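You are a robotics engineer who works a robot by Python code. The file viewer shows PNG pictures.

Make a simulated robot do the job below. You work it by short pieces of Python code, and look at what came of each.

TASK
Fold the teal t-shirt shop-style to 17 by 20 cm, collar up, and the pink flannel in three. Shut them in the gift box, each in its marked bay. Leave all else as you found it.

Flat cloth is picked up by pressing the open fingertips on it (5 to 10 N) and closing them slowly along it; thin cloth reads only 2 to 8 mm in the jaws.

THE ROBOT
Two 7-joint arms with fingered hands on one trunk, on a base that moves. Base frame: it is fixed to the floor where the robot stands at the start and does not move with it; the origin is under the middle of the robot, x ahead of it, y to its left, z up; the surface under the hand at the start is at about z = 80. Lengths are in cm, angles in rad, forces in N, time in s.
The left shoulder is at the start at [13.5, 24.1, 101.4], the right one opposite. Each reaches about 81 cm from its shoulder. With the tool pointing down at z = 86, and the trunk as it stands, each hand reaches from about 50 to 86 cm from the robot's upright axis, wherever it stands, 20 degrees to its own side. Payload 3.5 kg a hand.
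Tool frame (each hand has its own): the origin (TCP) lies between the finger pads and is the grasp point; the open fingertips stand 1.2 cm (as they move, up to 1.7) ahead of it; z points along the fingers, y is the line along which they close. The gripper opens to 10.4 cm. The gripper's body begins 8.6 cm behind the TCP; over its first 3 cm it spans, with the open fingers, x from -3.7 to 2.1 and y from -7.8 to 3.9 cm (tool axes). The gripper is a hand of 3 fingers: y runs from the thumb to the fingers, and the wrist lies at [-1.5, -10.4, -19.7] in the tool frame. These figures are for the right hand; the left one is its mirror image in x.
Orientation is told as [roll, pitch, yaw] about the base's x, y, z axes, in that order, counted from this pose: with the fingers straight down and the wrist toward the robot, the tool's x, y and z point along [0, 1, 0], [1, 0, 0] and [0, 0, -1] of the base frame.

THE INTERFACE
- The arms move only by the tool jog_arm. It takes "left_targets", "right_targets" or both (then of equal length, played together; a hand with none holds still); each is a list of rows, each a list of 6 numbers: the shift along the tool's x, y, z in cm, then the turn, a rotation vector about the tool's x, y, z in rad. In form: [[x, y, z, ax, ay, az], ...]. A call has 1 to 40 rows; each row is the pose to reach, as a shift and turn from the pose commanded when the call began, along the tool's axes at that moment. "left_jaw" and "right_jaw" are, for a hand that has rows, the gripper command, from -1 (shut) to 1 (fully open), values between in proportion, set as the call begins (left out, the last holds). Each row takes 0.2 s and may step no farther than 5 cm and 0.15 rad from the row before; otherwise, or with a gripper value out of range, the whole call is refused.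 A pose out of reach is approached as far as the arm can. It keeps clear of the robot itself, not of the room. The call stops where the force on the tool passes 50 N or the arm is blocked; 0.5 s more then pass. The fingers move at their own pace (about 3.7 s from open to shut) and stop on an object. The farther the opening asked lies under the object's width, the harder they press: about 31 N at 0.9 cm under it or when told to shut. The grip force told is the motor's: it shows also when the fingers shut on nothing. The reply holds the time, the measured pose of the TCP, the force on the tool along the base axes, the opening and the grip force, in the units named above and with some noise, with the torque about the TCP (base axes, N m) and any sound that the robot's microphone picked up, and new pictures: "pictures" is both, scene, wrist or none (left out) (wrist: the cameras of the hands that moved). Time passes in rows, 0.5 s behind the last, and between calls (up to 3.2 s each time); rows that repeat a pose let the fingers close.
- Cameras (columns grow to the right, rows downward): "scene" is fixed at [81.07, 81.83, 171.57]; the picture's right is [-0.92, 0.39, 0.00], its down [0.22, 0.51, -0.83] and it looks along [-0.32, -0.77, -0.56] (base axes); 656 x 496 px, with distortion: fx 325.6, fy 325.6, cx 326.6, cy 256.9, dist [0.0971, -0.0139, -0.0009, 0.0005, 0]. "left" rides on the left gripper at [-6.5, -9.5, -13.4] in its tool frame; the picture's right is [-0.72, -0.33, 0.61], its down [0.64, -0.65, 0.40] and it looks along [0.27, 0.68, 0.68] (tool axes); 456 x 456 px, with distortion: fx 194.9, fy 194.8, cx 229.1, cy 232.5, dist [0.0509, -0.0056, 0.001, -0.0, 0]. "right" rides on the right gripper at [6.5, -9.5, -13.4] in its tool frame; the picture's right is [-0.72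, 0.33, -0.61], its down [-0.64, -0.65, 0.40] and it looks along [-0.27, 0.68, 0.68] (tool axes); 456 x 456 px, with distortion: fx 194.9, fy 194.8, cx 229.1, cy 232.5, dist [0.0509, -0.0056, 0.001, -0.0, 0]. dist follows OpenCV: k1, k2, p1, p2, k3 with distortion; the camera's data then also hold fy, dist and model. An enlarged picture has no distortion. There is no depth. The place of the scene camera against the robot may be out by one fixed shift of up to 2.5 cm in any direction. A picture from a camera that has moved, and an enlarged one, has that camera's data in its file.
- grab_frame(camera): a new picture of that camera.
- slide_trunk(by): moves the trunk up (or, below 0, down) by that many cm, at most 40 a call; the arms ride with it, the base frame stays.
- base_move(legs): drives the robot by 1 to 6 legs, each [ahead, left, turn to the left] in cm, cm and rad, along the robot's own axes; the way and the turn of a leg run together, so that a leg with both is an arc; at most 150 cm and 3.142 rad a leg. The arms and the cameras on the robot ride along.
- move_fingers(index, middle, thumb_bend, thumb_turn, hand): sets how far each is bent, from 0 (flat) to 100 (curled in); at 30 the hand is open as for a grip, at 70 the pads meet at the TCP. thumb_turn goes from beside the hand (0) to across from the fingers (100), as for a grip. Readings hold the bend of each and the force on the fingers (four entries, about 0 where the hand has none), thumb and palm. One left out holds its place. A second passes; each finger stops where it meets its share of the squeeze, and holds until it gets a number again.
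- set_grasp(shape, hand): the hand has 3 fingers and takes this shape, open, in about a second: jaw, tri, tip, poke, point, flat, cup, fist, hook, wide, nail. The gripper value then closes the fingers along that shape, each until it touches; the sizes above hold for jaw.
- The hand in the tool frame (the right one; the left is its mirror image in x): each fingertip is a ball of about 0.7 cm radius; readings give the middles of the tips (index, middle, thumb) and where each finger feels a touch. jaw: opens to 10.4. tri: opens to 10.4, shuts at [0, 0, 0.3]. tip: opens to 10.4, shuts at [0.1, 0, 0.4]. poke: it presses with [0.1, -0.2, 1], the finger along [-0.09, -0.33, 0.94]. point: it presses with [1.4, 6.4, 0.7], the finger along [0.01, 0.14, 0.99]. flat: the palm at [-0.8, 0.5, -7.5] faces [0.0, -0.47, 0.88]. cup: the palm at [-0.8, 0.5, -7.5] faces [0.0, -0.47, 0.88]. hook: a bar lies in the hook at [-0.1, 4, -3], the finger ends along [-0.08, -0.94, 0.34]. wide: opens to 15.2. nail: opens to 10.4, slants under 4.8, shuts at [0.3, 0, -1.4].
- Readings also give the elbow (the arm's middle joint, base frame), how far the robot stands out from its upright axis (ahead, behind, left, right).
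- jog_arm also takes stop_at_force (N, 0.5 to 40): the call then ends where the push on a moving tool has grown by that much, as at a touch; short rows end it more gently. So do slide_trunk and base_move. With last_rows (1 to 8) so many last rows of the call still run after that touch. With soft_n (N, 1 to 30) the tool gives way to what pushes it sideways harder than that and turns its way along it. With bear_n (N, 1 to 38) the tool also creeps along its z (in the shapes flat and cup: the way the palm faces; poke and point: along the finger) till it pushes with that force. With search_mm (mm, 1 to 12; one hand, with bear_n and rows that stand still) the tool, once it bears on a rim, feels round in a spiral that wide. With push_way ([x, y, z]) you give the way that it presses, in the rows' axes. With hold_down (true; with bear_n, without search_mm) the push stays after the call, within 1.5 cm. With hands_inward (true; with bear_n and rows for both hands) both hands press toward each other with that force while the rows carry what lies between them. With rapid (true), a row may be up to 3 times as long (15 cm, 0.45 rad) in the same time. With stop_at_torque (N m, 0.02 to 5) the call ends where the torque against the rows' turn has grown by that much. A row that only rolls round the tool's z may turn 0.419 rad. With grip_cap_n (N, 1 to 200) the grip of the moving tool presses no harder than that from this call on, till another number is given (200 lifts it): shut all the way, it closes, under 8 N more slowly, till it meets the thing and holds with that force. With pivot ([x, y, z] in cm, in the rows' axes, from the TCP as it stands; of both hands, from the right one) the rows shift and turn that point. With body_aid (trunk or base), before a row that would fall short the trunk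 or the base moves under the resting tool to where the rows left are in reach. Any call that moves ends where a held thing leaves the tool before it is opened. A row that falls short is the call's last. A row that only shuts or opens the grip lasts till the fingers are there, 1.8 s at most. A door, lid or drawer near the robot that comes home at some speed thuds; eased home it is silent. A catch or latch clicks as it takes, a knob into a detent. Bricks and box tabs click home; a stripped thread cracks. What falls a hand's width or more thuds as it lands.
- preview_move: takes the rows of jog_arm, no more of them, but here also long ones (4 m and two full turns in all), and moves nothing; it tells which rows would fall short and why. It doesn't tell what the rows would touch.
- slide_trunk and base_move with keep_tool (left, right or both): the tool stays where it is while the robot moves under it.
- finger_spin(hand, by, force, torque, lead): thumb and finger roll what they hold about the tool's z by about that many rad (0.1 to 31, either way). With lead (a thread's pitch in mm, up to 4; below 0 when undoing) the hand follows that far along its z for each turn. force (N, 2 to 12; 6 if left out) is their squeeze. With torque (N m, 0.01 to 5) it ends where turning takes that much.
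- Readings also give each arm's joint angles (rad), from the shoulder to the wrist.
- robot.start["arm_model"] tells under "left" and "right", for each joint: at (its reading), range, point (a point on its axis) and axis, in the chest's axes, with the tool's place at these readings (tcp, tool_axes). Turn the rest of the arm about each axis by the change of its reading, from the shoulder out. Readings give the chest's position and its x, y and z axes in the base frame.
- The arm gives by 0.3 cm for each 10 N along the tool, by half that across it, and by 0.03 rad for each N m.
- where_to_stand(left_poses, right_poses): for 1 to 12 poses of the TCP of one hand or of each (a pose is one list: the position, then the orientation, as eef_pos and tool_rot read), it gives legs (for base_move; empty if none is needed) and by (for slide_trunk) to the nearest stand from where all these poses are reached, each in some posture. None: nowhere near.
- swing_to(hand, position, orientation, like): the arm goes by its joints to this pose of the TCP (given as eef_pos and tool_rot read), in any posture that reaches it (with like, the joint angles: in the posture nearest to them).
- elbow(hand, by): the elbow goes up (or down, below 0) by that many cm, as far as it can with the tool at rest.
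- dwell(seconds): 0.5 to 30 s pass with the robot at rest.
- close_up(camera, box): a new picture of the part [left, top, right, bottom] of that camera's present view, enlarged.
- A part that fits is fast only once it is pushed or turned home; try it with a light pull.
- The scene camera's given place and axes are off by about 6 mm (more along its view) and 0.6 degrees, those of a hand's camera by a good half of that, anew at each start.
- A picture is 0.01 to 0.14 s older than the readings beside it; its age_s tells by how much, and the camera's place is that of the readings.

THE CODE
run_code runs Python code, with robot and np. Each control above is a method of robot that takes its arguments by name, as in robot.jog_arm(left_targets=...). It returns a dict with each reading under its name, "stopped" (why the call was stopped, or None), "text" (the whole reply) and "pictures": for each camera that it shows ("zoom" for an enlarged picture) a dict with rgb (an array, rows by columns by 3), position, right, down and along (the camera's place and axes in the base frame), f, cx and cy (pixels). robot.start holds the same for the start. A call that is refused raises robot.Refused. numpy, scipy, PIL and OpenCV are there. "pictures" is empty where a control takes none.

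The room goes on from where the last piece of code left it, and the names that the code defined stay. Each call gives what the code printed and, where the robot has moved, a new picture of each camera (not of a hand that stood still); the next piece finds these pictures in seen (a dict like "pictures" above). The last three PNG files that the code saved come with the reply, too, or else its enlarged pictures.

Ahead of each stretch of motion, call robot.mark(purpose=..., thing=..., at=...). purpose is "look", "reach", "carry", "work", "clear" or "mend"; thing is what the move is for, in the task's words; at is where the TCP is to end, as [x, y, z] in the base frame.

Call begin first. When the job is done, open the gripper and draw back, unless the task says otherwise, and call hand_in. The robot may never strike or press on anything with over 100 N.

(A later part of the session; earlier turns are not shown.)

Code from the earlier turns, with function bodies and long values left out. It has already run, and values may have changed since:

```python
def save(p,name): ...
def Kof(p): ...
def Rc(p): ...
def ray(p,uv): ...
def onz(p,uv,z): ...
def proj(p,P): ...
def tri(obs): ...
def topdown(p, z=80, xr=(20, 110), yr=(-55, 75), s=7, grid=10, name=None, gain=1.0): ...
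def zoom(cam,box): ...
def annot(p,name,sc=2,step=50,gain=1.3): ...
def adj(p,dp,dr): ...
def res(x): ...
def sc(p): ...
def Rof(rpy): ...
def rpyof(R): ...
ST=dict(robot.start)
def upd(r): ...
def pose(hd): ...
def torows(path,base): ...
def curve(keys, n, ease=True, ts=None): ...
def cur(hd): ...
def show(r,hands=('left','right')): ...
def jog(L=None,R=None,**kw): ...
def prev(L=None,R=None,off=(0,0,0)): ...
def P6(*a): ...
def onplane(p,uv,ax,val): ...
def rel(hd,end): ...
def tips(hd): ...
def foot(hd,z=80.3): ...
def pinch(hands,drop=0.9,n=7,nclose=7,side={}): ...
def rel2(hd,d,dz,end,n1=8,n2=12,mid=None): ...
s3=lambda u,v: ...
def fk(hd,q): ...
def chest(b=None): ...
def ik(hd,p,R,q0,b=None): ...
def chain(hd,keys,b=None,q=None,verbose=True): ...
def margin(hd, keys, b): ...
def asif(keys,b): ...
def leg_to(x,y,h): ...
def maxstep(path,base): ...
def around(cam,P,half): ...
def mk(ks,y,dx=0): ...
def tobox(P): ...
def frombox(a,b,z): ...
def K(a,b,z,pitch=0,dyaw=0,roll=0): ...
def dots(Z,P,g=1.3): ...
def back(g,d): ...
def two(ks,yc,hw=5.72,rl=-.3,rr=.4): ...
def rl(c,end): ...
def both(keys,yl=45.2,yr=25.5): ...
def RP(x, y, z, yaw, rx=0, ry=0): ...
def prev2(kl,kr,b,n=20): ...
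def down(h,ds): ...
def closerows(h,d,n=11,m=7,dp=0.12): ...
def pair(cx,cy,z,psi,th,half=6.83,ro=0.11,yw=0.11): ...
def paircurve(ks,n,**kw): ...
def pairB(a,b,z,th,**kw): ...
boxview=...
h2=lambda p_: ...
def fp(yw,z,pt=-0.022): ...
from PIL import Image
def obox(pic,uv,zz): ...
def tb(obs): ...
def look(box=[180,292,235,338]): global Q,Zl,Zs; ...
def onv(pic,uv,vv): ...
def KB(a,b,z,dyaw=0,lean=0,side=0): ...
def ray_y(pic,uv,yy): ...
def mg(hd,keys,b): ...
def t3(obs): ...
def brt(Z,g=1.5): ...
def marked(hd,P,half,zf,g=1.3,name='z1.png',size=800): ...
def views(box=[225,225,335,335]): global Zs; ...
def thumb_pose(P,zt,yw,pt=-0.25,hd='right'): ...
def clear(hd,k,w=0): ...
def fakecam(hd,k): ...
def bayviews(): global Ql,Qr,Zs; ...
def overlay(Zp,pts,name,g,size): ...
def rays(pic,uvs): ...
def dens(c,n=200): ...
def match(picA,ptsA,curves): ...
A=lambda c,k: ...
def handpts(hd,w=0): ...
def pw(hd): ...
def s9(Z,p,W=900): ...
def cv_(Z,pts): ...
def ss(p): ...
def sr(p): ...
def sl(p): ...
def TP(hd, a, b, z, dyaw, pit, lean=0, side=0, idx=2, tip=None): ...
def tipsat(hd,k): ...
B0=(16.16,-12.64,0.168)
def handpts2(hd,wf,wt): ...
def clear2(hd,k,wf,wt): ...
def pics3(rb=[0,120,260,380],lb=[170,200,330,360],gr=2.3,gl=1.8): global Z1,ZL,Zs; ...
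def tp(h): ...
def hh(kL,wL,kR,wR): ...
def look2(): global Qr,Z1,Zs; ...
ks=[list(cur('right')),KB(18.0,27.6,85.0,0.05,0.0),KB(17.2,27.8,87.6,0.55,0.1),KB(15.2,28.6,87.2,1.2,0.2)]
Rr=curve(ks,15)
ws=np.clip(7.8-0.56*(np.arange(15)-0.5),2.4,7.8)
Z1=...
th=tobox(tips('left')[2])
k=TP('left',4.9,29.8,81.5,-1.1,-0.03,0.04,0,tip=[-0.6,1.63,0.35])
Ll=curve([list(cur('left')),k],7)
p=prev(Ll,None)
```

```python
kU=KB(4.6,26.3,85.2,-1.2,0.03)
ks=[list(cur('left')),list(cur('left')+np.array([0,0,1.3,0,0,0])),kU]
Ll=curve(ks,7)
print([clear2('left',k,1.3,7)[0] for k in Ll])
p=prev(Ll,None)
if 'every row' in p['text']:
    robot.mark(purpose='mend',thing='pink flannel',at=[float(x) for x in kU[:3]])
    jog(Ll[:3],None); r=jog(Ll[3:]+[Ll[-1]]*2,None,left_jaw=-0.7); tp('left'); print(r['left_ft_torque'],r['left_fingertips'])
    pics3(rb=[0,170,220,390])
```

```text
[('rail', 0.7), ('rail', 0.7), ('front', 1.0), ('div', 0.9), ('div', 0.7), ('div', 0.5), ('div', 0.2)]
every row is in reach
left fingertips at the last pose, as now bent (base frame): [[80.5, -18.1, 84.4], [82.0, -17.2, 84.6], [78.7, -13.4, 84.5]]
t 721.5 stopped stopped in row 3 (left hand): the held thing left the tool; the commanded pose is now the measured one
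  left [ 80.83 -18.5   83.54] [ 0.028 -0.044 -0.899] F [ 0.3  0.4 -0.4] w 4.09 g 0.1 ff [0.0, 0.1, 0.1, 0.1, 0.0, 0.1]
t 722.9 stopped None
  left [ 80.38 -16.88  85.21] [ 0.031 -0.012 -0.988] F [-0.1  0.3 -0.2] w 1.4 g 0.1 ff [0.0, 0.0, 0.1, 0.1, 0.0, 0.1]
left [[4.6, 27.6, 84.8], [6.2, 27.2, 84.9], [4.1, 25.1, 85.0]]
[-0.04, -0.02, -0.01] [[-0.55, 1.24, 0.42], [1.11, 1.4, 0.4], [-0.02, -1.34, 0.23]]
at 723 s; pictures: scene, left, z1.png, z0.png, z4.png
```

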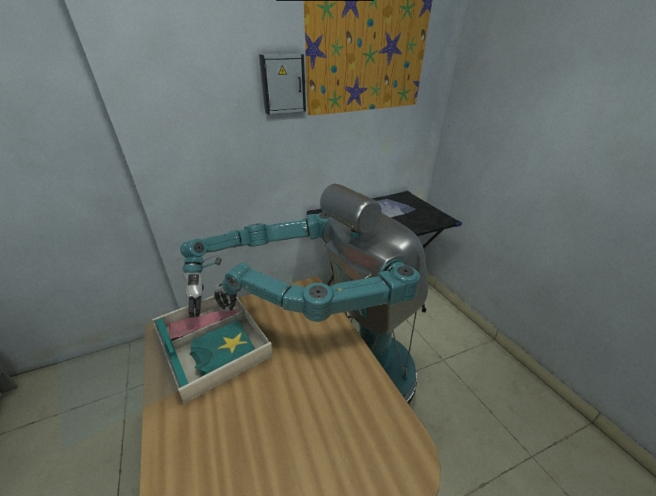

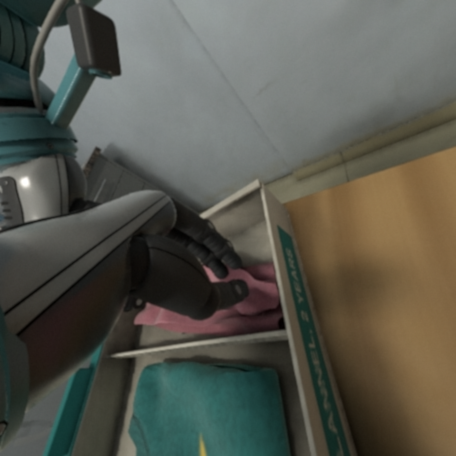

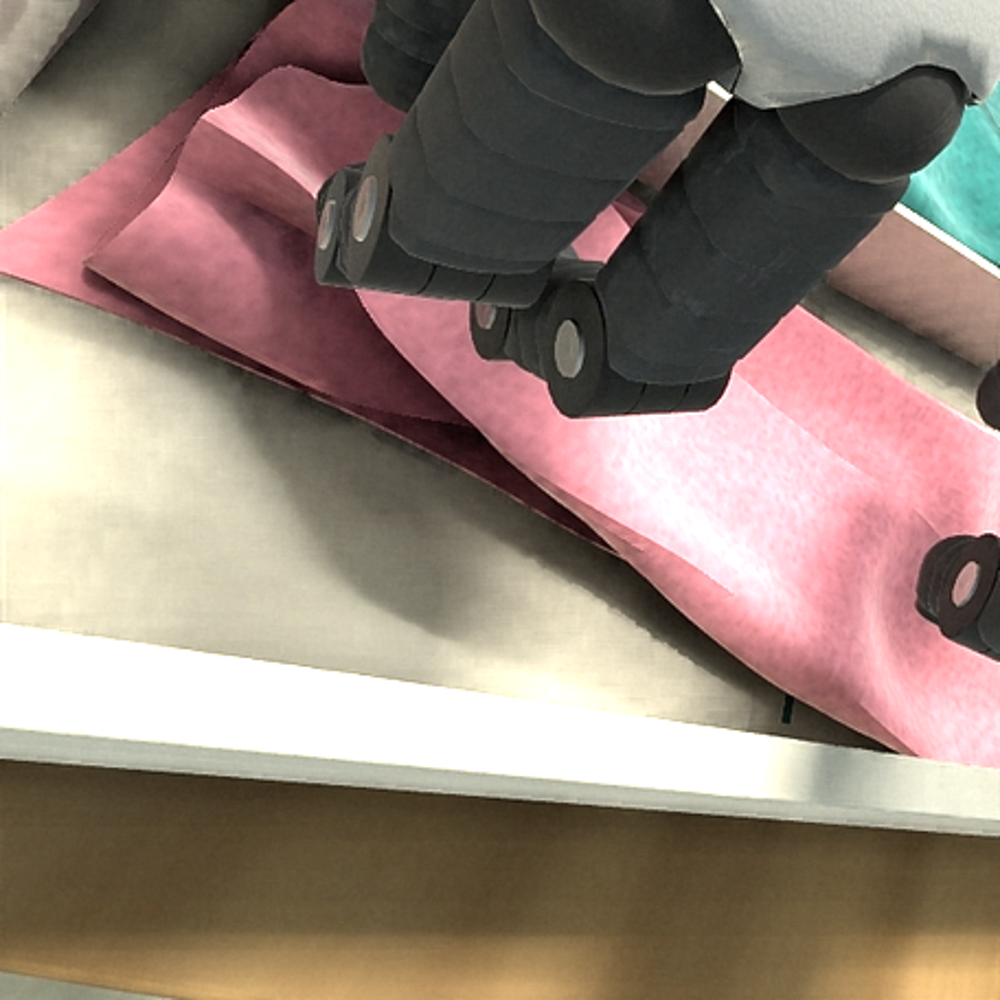

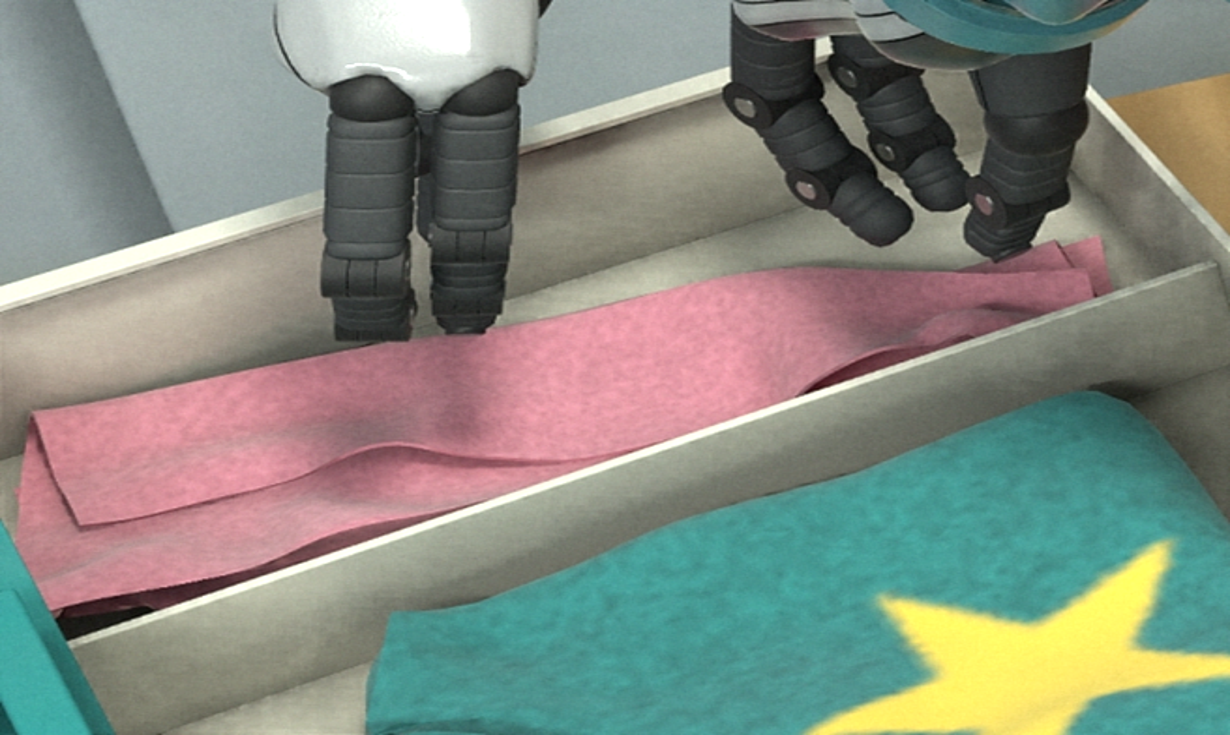

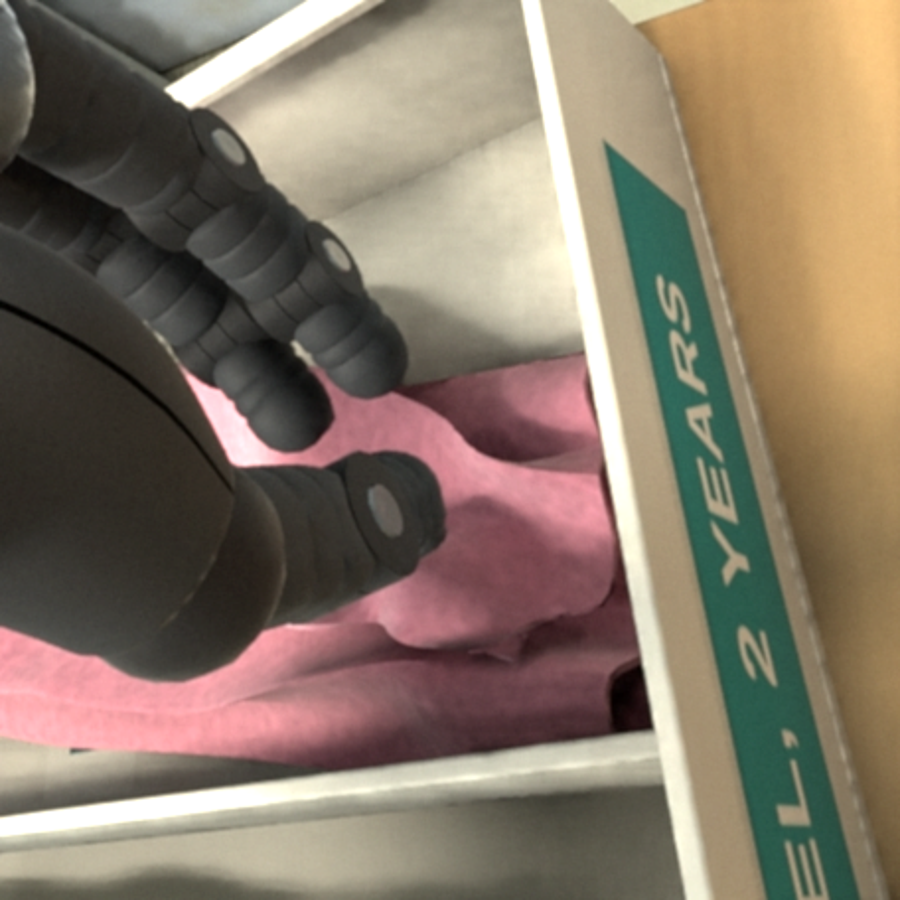

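```python
ZL=zoom('left',[215,255,300,340]); Image.fromarray(brt(ZL,2.2)).resize((900,900),Image.BICUBIC).save('z4.png')
Zs=sc(zoom('scene',[212,302,244,324])); Image.fromarray(brt(Zs,1.7)).resize((1100,756),Image.BICUBIC).save('z0.png')
print(Zs['rgb'].shape)
```

```text
(502, 656, 3)
at 723 s; pictures: z4.png, z0.png
```

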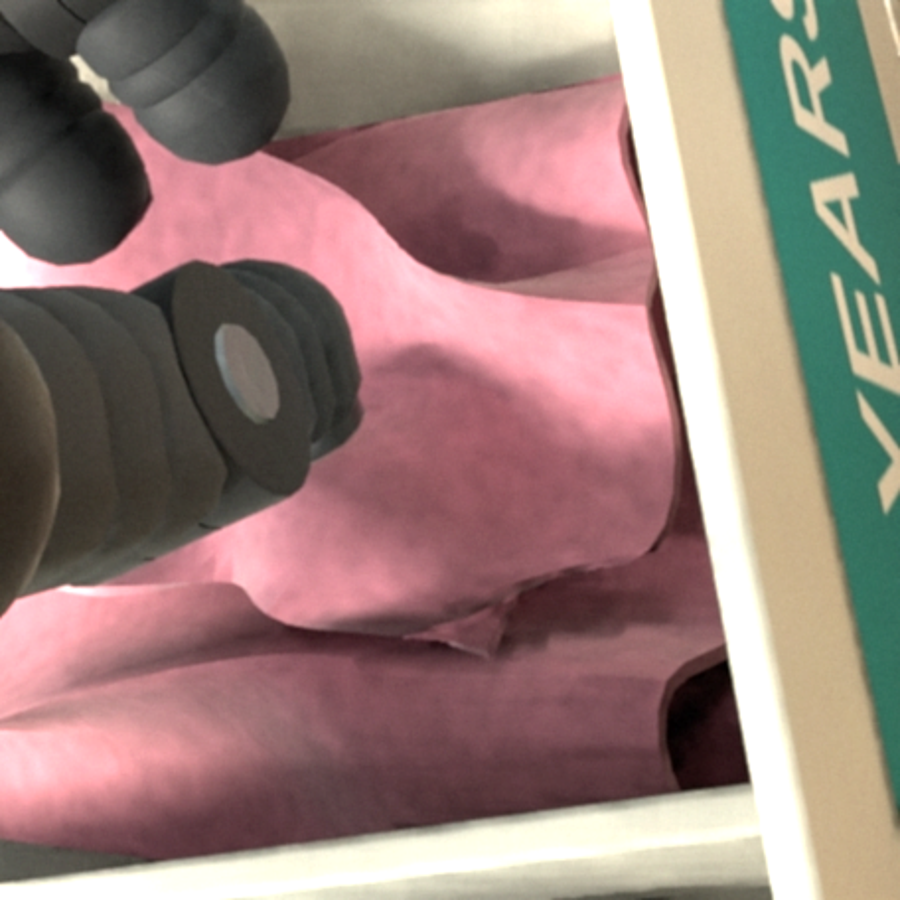

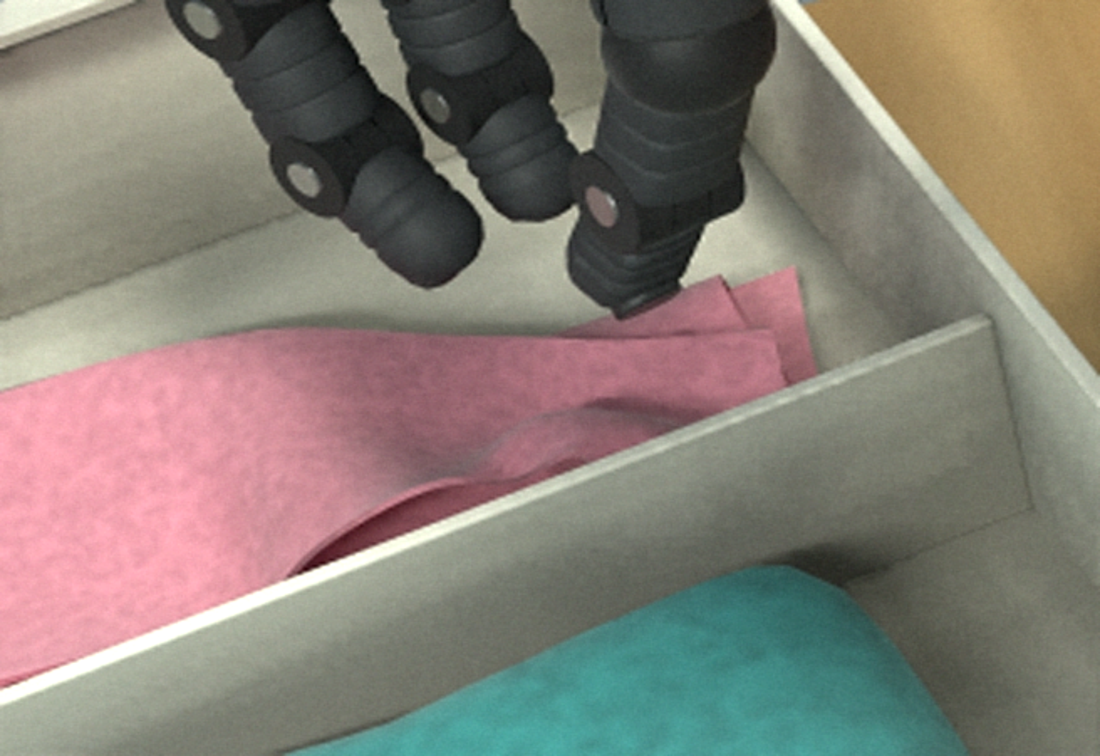

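```python
def s0(p): return (p[0]*656/1100,p[1]*502/756)
print('oldfold',tb([(Z1,sr((85,265))),(Zs,s0((722,276)))]))
print('ridge',tb([(Z1,sr((200,120))),(ZL,sl((647,305))),(Zs,s0((773,330)))]))
print('shoulder',tb([(Z1,sr((285,67))),(ZL,sl((668,520)))]))
for nm,p in dict(corner=(492,657),e1=(645,553),e2=(520,590),e3=(400,636),e4=(280,622),e5=(230,583),e6=(70,588),tube=(665,700),tube2=(330,655),tube3=(0,722),n1=(450,280),n2=(350,195),n3=(260,150),f1=(450,112),f2=(300,160)).items(): print(nm,obox(ZL,sl(p),81.0),obox(ZL,sl(p),82))
print('nose',match(ZL,[sl(p) for p in [(560,298),(450,280),(400,240),(350,195),(260,150)]],[(Z1,[sr(p) for p in [(200,120),(260,160),(318,205),(355,295),(400,355),(470,425),(560,505),(650,580)]])]))
```

```text
oldfold (array([ 2.3, 28.4, 81.1]), array([0.16, 0.16]))
ridge (array([ 2.5, 25.7, 81.8]), array([0.24, 0.3 , 0.27]))
shoulder (array([ 3.1, 23.9, 80.9]), array([0.01, 0.01]))
corner [ 4.9 23.  81. ] [ 4.4 22.8 82. ]
e1 [ 3.3 23.6 81. ] [ 2.8 23.4 82. ]
e2 [ 4.6 23.5 81. ] [ 4.  23.3 82. ]
e3 [ 5.9 23.3 81. ] [ 5.2 23.1 82. ]
e4 [ 7.2 23.7 81. ] [ 6.5 23.4 82. ]
e5 [ 7.8 24.1 81. ] [ 7.1 23.9 82. ]
e6 [ 9.9 24.4 81. ] [ 9.  24.1 82. ]
tube [ 3.3 22.5 81. ] [ 2.8 22.3 82. ]
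tube2 [ 6.7 23.3 81. ] [ 6.  23.1 82. ]
tube3 [10.9 23.2 81. ] [10. 23. 82.]
n1 [ 4.9 26.5 81. ] [ 4.3 26.1 82. ]
n2 [ 6.  27.6 81. ] [ 5.3 27.2 82. ]
n3 [ 7.1 28.4 81. ] [ 6.3 27.9 82. ]
f1 [ 4.7 28.1 81. ] [ 4.1 27.7 82. ]
f2 [ 6.6 28.2 81. ] [ 5.9 27.7 82. ]
nose [[3.6, 25.9, 81.2, 0.01], [5.2, 26.7, 80.4, 0.0], [5.8, 27.2, 80.4, 0.01], [6.0, 27.7, 80.9, 0.0], [7.0, 28.4, 81.1, 0.0]]
at 723 s; pictures: none, as the robot has not moved
```

```python
k=TP('left',4.0,27.55,81.75,-1.22,-0.04,0.03,0,idx=0)
print(tipsat('left',k),clear2('left',k,1.4,1.4),mg('left',[k],B0))
ks=[list(cur('left')),list(np.array(k)+np.array([0,0,1.4,0,0,0])),k]
Ll=curve(ks,7); print([clear2('left',q,1.4,1.4)[0] for q in Ll])
p=prev(Ll,None)
if 'every row' in p['text'] and clear2('left',k,1.4,1.4)[0][1]>=0.3:
    robot.mark(purpose='reach',thing='pink flannel',at=[float(x) for x in k[:3]])
    r=jog(Ll+[Ll[-1]],None); T0=np.array(r['left_ft_torque']); F0=np.array(r['left_ft_force'])
    robot.mark(purpose='work',thing='pink flannel',at=[float(x) for x in k[:3]])
    r=upd(robot.jog_arm(left_targets=down('left',[0.3,0.55,0.65,0.65,0.65]),bear_n=11));show(r,['left']);tp('left')
    def cop(r,h,T0,F0):
        T=np.array(r[h+'_ft_torque'])-T0; F=np.array(r[h+'_ft_force'])-F0
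        d=np.array([-T[1]/F[2]*100-1.1*F[0]/F[2],T[0]/F[2]*100-1.1*F[1]/F[2],0]); return np.round(tobox(cur(h)[:3]+d)[:2],1),np.round(F,1)
    print('cop',cop(r,'left',T0,F0))
```

```text
[[4.0, 27.6, 81.8], [5.6, 27.1, 81.8], [3.6, 24.9, 81.8]] [('div', 0.9), ('front', 1.4)] (0.0, 53.1, 0.35)
[('div', 2.0), ('div', 1.8), ('div', 1.5), ('div', 1.2), ('div', 1.1), ('div', 1.0), ('div', 0.9)]
every row is in reach
left fingertips at the last pose, as now bent (base frame): [[80.0, -18.3, 81.8], [81.5, -17.5, 81.9], [79.1, -15.8, 81.9]]
t 724.7 stopped None
  left [ 79.86 -16.86  82.14] [ 0.024 -0.045 -1.012] F [-0.2  0.   0.9] w 1.54 g 0.0 ff [0.0, 0.0, 0.1, 0.0, 0.0, 0.0]
t 725.8 stopped None
  left [ 79.79 -16.88  81.78] [ 0.028 -0.045 -1.011] F [-0.1  1.9 12.3] w 1.65 g 0.0 ff [0.0, 0.0, 0.1, 0.0, 0.1, 0.0]
left [[3.9, 27.8, 81.4], [5.6, 27.2, 81.5], [3.6, 24.8, 81.4]]
cop (array([ 2.7, 24.9]), array([ 0.1,  1.9, 11.4]))
at 726 s; pictures: scene, left
```

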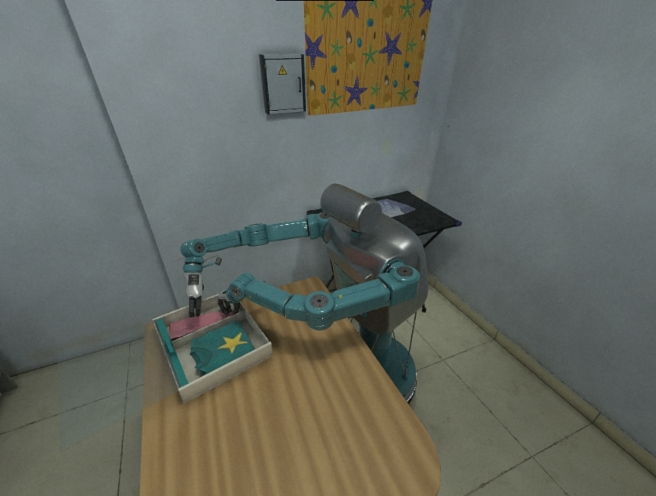

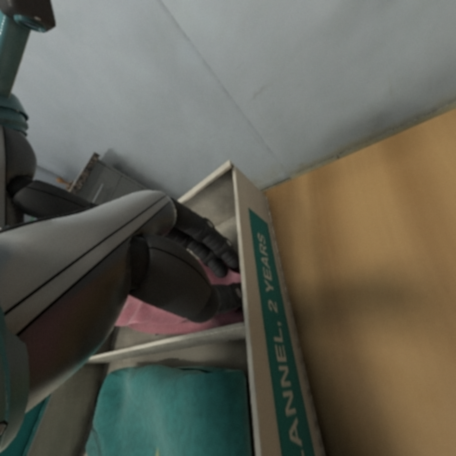

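```python
c=tobox(cur('left')[:3])
k=TP('left',c[0],c[1],c[2],-1.22,0.0,0.03,0,tip=[0,0,0]); print(mg('left',[k],B0))
Ll=curve([list(cur('left')),k],3)
r=jog(Ll+[Ll[-1]]*3,None,bear_n=11); tp('left'); print('cop',cop(r,'left',T0,F0),r['left_ft_torque'],r.get('left_mean force'))
```

```text
(0.0, 53.6, 0.32)
t 727.2 stopped None
  left [ 79.84 -16.91  81.77] [ 0.031 -0.016 -1.011] F [ 0.5  1.  11.3] w 1.57 g 0.0 ff [0.0, 0.0, 0.1, 0.0, 0.0, 0.0]
left [[4.0, 27.8, 81.3], [5.6, 27.2, 81.5], [3.5, 24.7, 81.4]]
cop (array([ 3.4, 25.6]), array([ 0.7,  1. , 10.4])) [0.12, 0.09, -0.05] [0.69, 0.97, 10.76]
at 727 s; pictures: scene
```

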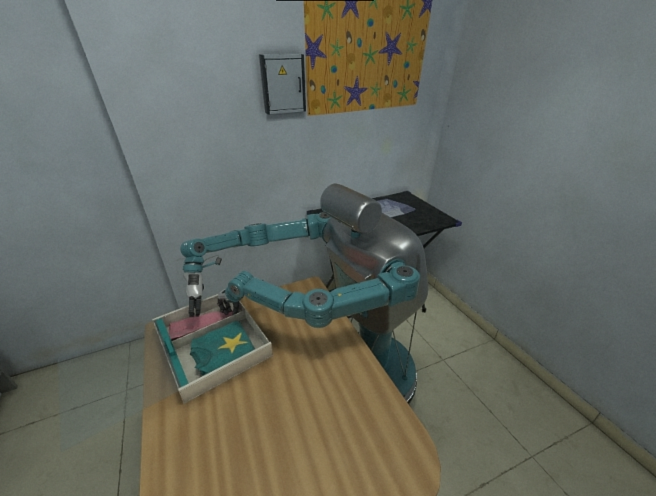

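```python
c=tobox(cur('left')[:3])
k1=TP('left',c[0],c[1],c[2],-1.22,0.02,0.03,0,tip=[0,0,0])
k2=TP('left',c[0]+0.5,c[1]+1.45,c[2],-1.22,0.015,0.05,0,tip=[0,0,0]); print(mg('left',[k2],B0),clear2('left',k2,3.1,3.1),hh(k2,3,cur('right'),2.5))
Ll=curve([list(cur('left')),k1,k2],9,ts=[0,1,8])
p=prev(Ll,None)
if 'every row' in p['text'] and clear2('left',k2,3.1,3.1)[0][1]>=0.3:
    robot.mark(purpose='work',thing='pink flannel',at=[float(x) for x in k2[:3]])
    r=jog(Ll+[Ll[-1]]*3,None,bear_n=10,left_jaw=-0.4); tp('left'); print('cop',cop(r,'left',T0,F0))
    pics3(rb=[0,170,220,390])
```

```text
(0.0, 54.9, 0.24) [('rail', 0.6), ('right', 1.2)] 2.8
every row is in reach
left fingertips at the last pose, as now bent (base frame): [[80.9, -19.8, 80.8], [82.4, -18.9, 80.9], [79.8, -16.9, 80.9]]
t 730.1 stopped None
  left [ 80.58 -18.27  81.63] [ 0.04   0.    -1.009] F [-1.   0.9  9. ] w 1.93 g 0.5 ff [0.0, 0.0, 0.1, 0.1, 0.1, 0.0]
left [[4.6, 29.5, 81.2], [6.0, 28.7, 81.5], [4.1, 26.4, 81.4]]
cop (array([ 4.4, 28.6]), array([-0.8,  0.9,  8.1]))
at 730 s; pictures: scene, left, z1.png, z0.png, z4.png
```

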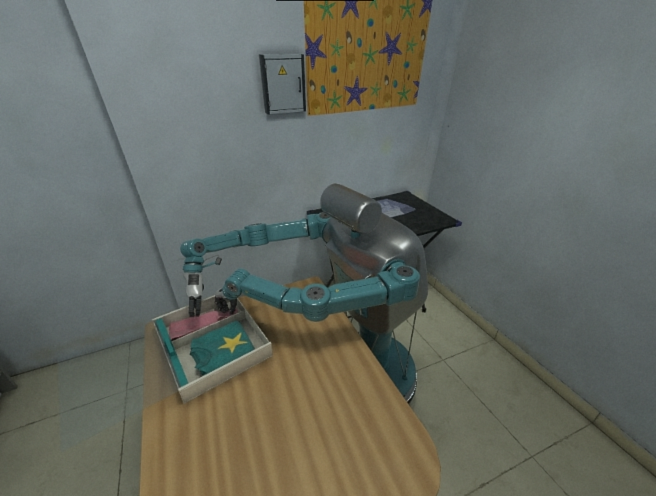

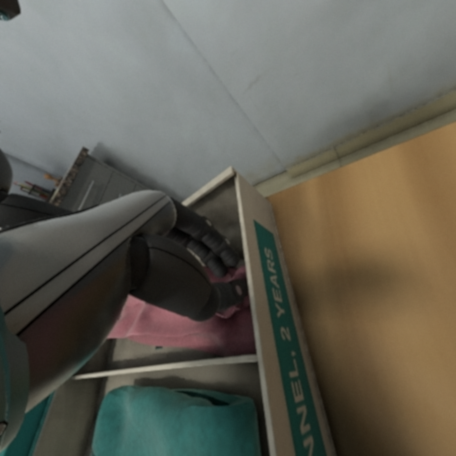

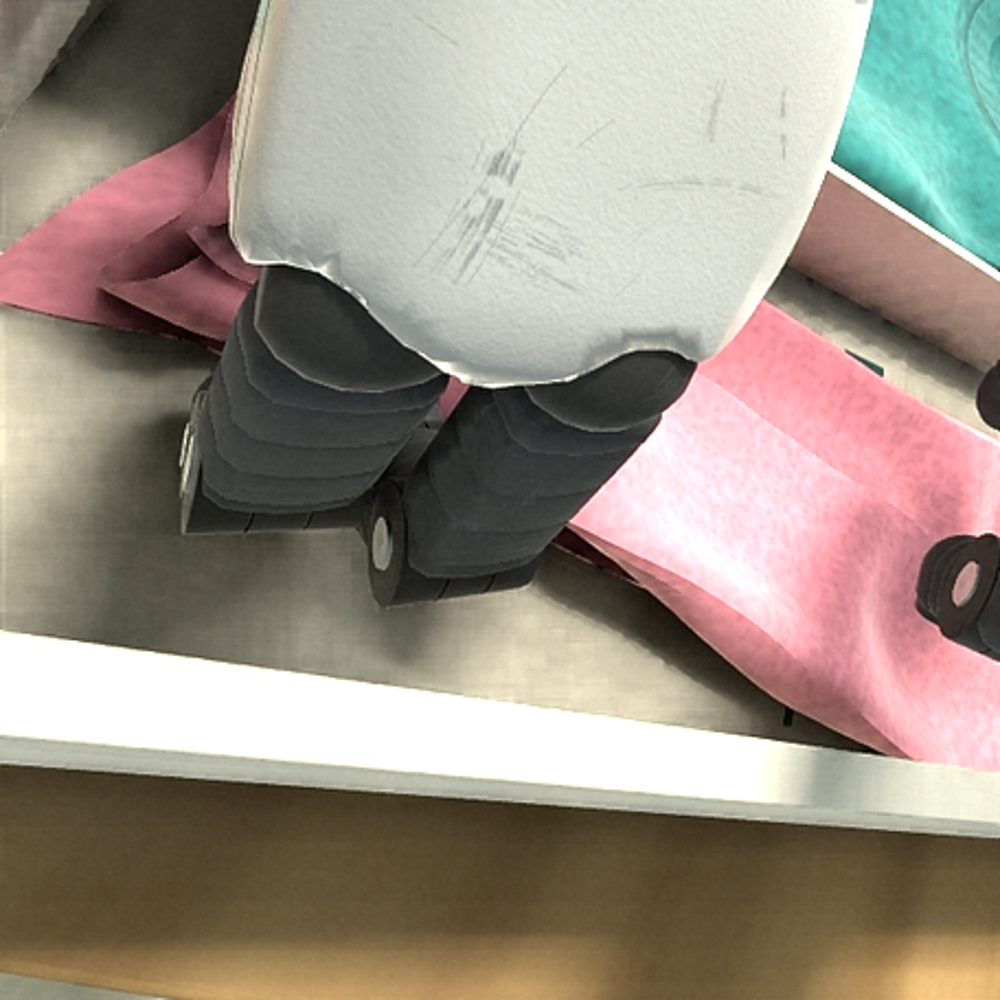

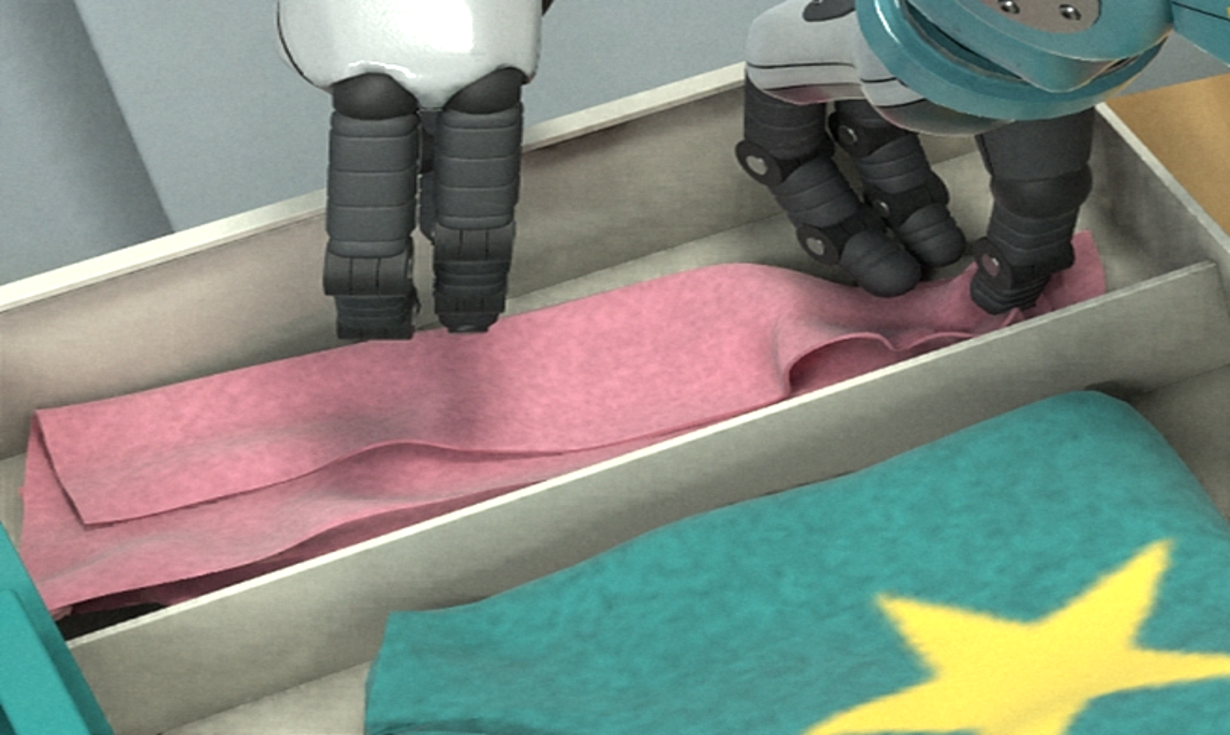

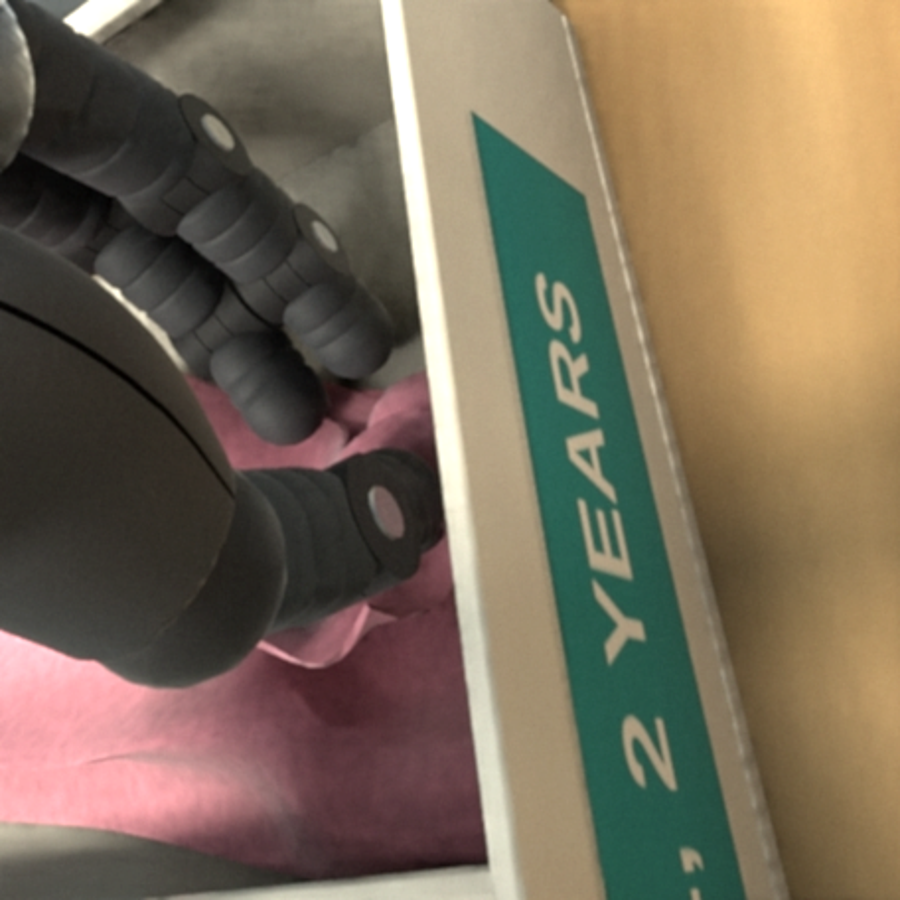

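```python
kU=KB(4.2,25.0,88.0,-1.0,0.1)
ks=[list(cur('left')),list(cur('left')+np.array([0,0.2,2.0,0,0,0])),kU]
Ll=curve(ks,9)
print([clear2('left',k,3.1,3.1)[0] for k in Ll])
p=prev(Ll,None)
if 'every row' in p['text']:
    robot.mark(purpose='mend',thing='pink flannel',at=[float(x) for x in kU[:3]])
    r=jog(Ll,None)
    if r['stopped']:
        r=jog(curve([list(cur('left')),kU],6),None)
    tp('left')
    pics3(rb=[0,170,220,390],lb=[200,240,330,370],gl=2.0)
```

```text
[('rail', 0.6), ('rail', 0.7), ('rail', 1.2), ('rail', 1.8), ('front', 2.3), ('front', 2.5), ('front', 2.6), ('front', 2.6), ('front', 2.6)]
every row is in reach
left fingertips at the last pose, as now bent (base frame): [[80.6, -17.2, 87.2], [81.5, -15.9, 87.5], [78.8, -14.8, 87.2]]
t 732.2 stopped None
  left [ 79.71 -15.67  87.5 ] [ 0.087 -0.052 -0.792] F [ 0.2 -0.4  0. ] w 3.33 g 0.1 ff [0.0, 0.0, 0.0, 0.1, 0.0, 0.0]
left [[4.9, 27.2, 87.2], [6.4, 26.3, 87.4], [3.0, 23.0, 87.1]]
at 732 s; pictures: scene, left, z1.png, z0.png, z4.png
```

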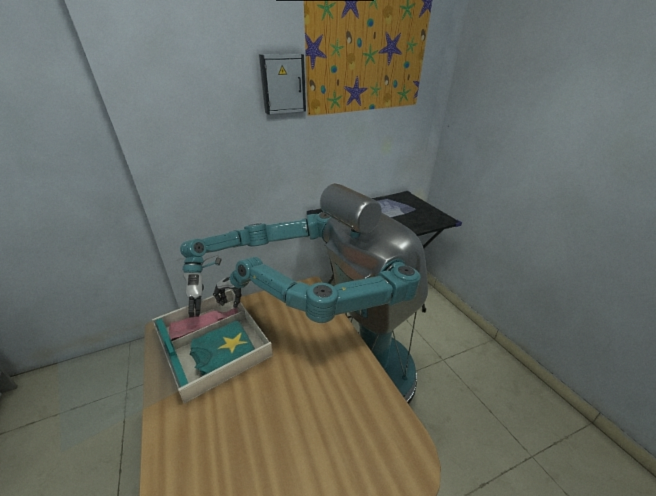

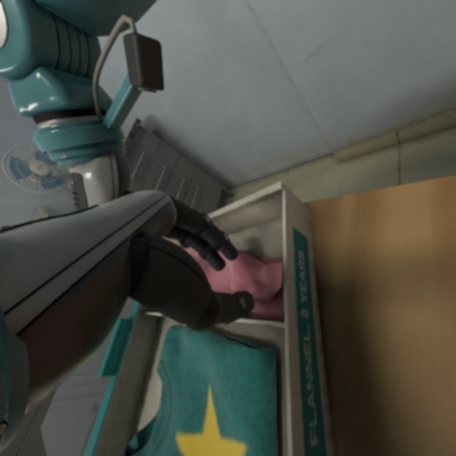

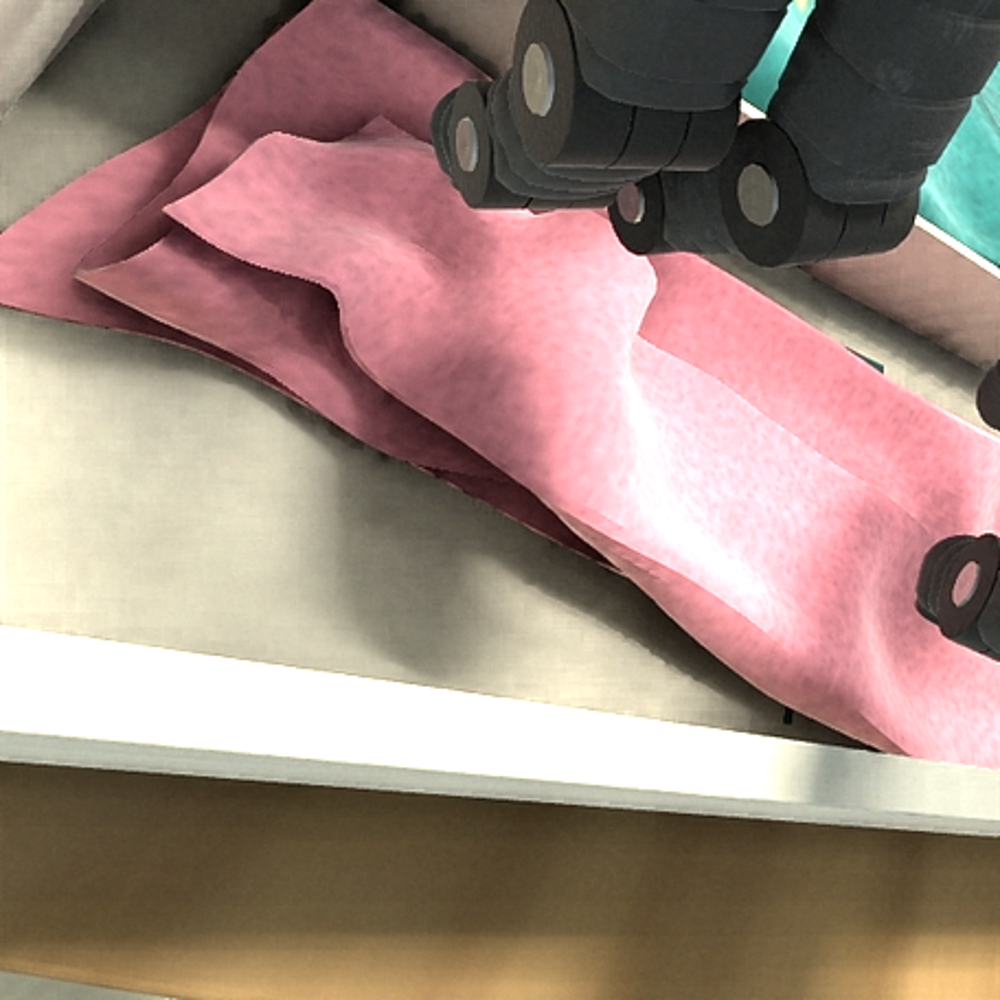

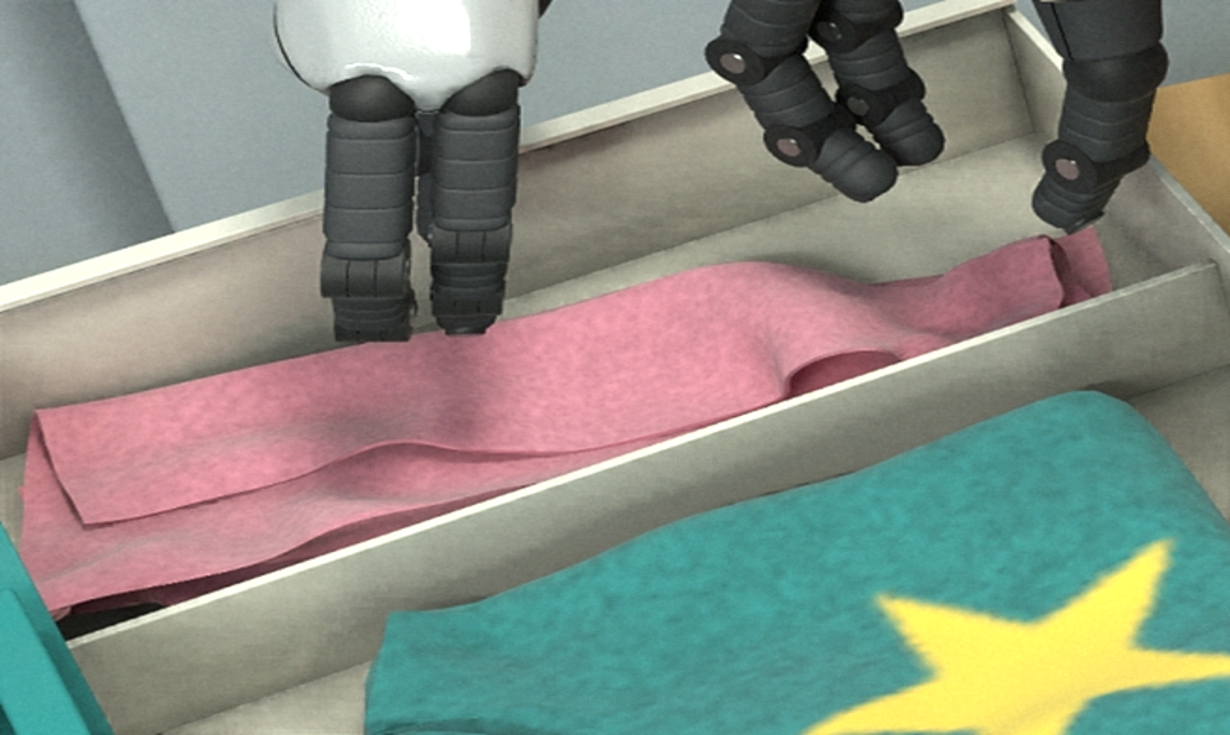

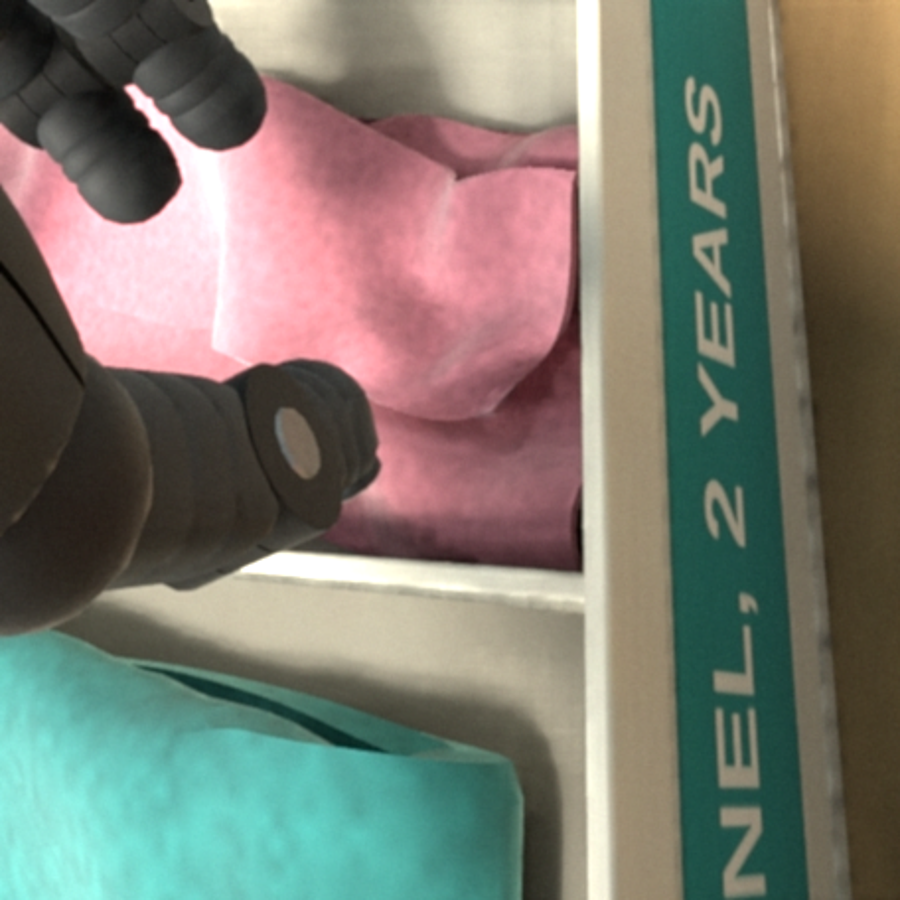

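```python
print('corner',tb([(Z1,sr((381,115))),(ZL,sl((495,411)))]))
print('shoulder',tb([(Z1,sr((275,133))),(ZL,sl((560,325)))]))
print('nose',tb([(Z1,sr((165,208))),(ZL,sl((573,172))),(Zs,ss((1048,237)))]))
print('kink',tb([(Z1,sr((335,292))),(ZL,sl((455,178)))]))
print('arch',tb([(Z1,sr((655,280))),(ZL,sl((213,348))),(Zs,ss((790,378)))]))
print('edge',match(ZL,[sl(p) for p in [(460,418),(420,418),(380,405),(245,363)]],[(Z1,[sr(p) for p in [(381,115),(430,143),(520,185),(610,215),(650,262)]])]))
print('oldfold',tb([(Z1,sr((76,275))),(Zs,ss((1068,237)))]))
for nm,p in dict(far_corner=(85,524),far_nose=(37,410),e1=(200,503),e2=(300,470),e3=(400,442),e4=(520,452),e5=(650,435),e6=(780,398)).items(): print(nm,obox(Zs,ss(p),81.2),obox(Zs,ss(p),82.2))
print('edge mid',match(Z1,[sr(p) for p in [(645,338),(720,380),(800,438),(880,495)]],[(Zs,[ss(p) for p in [(780,398),(650,435),(560,451),(480,450),(400,442),(300,470),(200,503),(85,524)]])]))
```

```text
corner (array([ 4.6, 23.8, 80.9]), array([0.06, 0.06]))
shoulder (array([ 3.5, 25.1, 80.9]), array([0.07, 0.07]))
nose (array([ 2.7, 27.4, 82. ]), array([0.25, 0.31, 0.27]))
kink (array([ 5.3, 27.5, 81.3]), array([0.06, 0.06]))
arch (array([ 9.8, 25. , 82.1]), array([0.22, 0.27, 0.19]))
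edge [[5.5, 23.7, 80.6, 0.01], [6.3, 23.7, 80.7, 0.0], [6.9, 23.9, 81.0, 0.0], [9.1, 24.4, 82.0, 0.0]]
oldfold (array([ 2.1, 28.5, 81. ]), array([0.32, 0.32]))
far_corner [24.4 29.4 81.2] [24.5 28.3 82.2]
far_nose [24.2 34.8 81.2] [24.2 33.6 82.2]
e1 [22.1 28.8 81.2] [22.2 27.7 82.2]
e2 [19.9 28.8 81.2] [20.  27.7 82.2]
e3 [17.7 28.7 81.2] [17.8 27.6 82.2]
e4 [15.6 26.7 81.2] [15.7 25.6 82.2]
e5 [12.9 25.7 81.2] [13.1 24.6 82.2]
e6 [10.  25.5 81.2] [10.2 24.4 82.2]
edge mid [[10.6, 25.9, 80.9, 0.02], [12.5, 26.0, 80.9, 0.02], [14.9, 26.6, 80.9, 0.03], [17.0, 27.5, 81.6, 0.03]]
at 732 s; pictures: none, as the robot has not moved
```

```python
DY,PT=-0.8,-0.22; tT=[-0.03,-1.68,0.3]
kA=TP('left',4.9,24.65,81.8,DY,PT,tip=tT); kB=TP('left',6.0,27.4,81.45,DY,PT,tip=tT); kC=TP('left',3.3,24.3,81.5,DY,PT,tip=tT)
print([clear2('left',k,1.9,1.9) for k in (kA,kB,kC)],hh(kB,1.9,cur('right'),2.5),mg('left',[kA,kB],B0))
ks=[list(cur('left')),TP('left',4.8,24.7,84.5,DY,PT,tip=tT),kA]
Ll=curve(ks,9); print([clear2('left',k,w,w)[0] for k,w in zip(Ll,[3.3,3.2,2.8,2.3,1.9,1.9,1.9,1.9,1.9])])
p=prev(Ll+curve([kA,kB],4),None)
if 'every row' in p['text']:
    robot.mark(purpose='reach',thing='pink flannel',at=[float(x) for x in kA[:3]])
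    jog(Ll,None,left_jaw=-0.64); tp('left')
    robot.mark(purpose='work',thing='pink flannel',at=[float(x) for x in kB[:3]])
    r=upd(robot.jog_arm(left_targets=down('left',[0.3,0.5,0.6,0.6]),bear_n=7,push_way=pw('left')));show(r,['left']);tp('left')
    c=cur('left'); d=frombox(1.1,2.75,0)-frombox(0,0,0)
    Ll=curve([list(c),list(c+np.r_[d,0,0,0])],10)
    jog(Ll,None,bear_n=7,push_way=pw('left')); tp('left')
    pics3(rb=[0,170,220,390],lb=[200,240,330,370],gl=2.0)
```

```text
[[('div', 0.5), ('front', 1.7)], [('rail', 1.1), ('right', 1.7)], [('div', 0.0), ('front', 0.2)]] 2.9 (0.0, 51.9, 0.33)
[('front', 2.3), ('front', 2.4), ('div', 2.4), ('div', 2.2), ('div', 2.0), ('div', 1.7), ('div', 1.2), ('div', 0.8), ('div', 0.5)]
every row is in reach
left fingertips at the last pose, as now bent (base frame): [[84.9, -20.3, 82.3], [85.9, -18.9, 82.4], [81.5, -17.3, 81.3]]
t 734.7 stopped None
  left [ 81.65 -16.04  82.42] [-0.002 -0.223 -0.592] F [-0.3  0.6  0. ] w 1.65 g 0.1 ff [0.1, 0.0, 0.0, 0.0, 0.0, 0.0]
left [[6.7, 27.4, 82.4], [8.0, 26.2, 82.4], [4.9, 24.6, 81.7]]
t 735.7 stopped None
  left [ 81.64 -16.02  82.03] [-0.002 -0.223 -0.592] F [-1.5  1.8  8.8] w 1.93 g 0.0 ff [0.0, 0.1, 0.0, 0.0, 0.0, 0.1]
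left [[6.7, 27.4, 82.0], [8.0, 26.2, 82.0], [5.0, 24.6, 81.5]]
t 738.2 stopped None
  left [ 83.26 -18.52  82.09] [-0.003 -0.223 -0.593] F [-1.6  2.3  6.8] w 1.89 g 0.0 ff [0.0, 0.0, 0.1, 0.1, 0.0, 0.0]
left [[7.7, 30.1, 82.1], [9.1, 29.0, 82.1], [5.9, 27.3, 81.4]]
at 738 s; pictures: scene, left, z1.png, z0.png, z4.png
```

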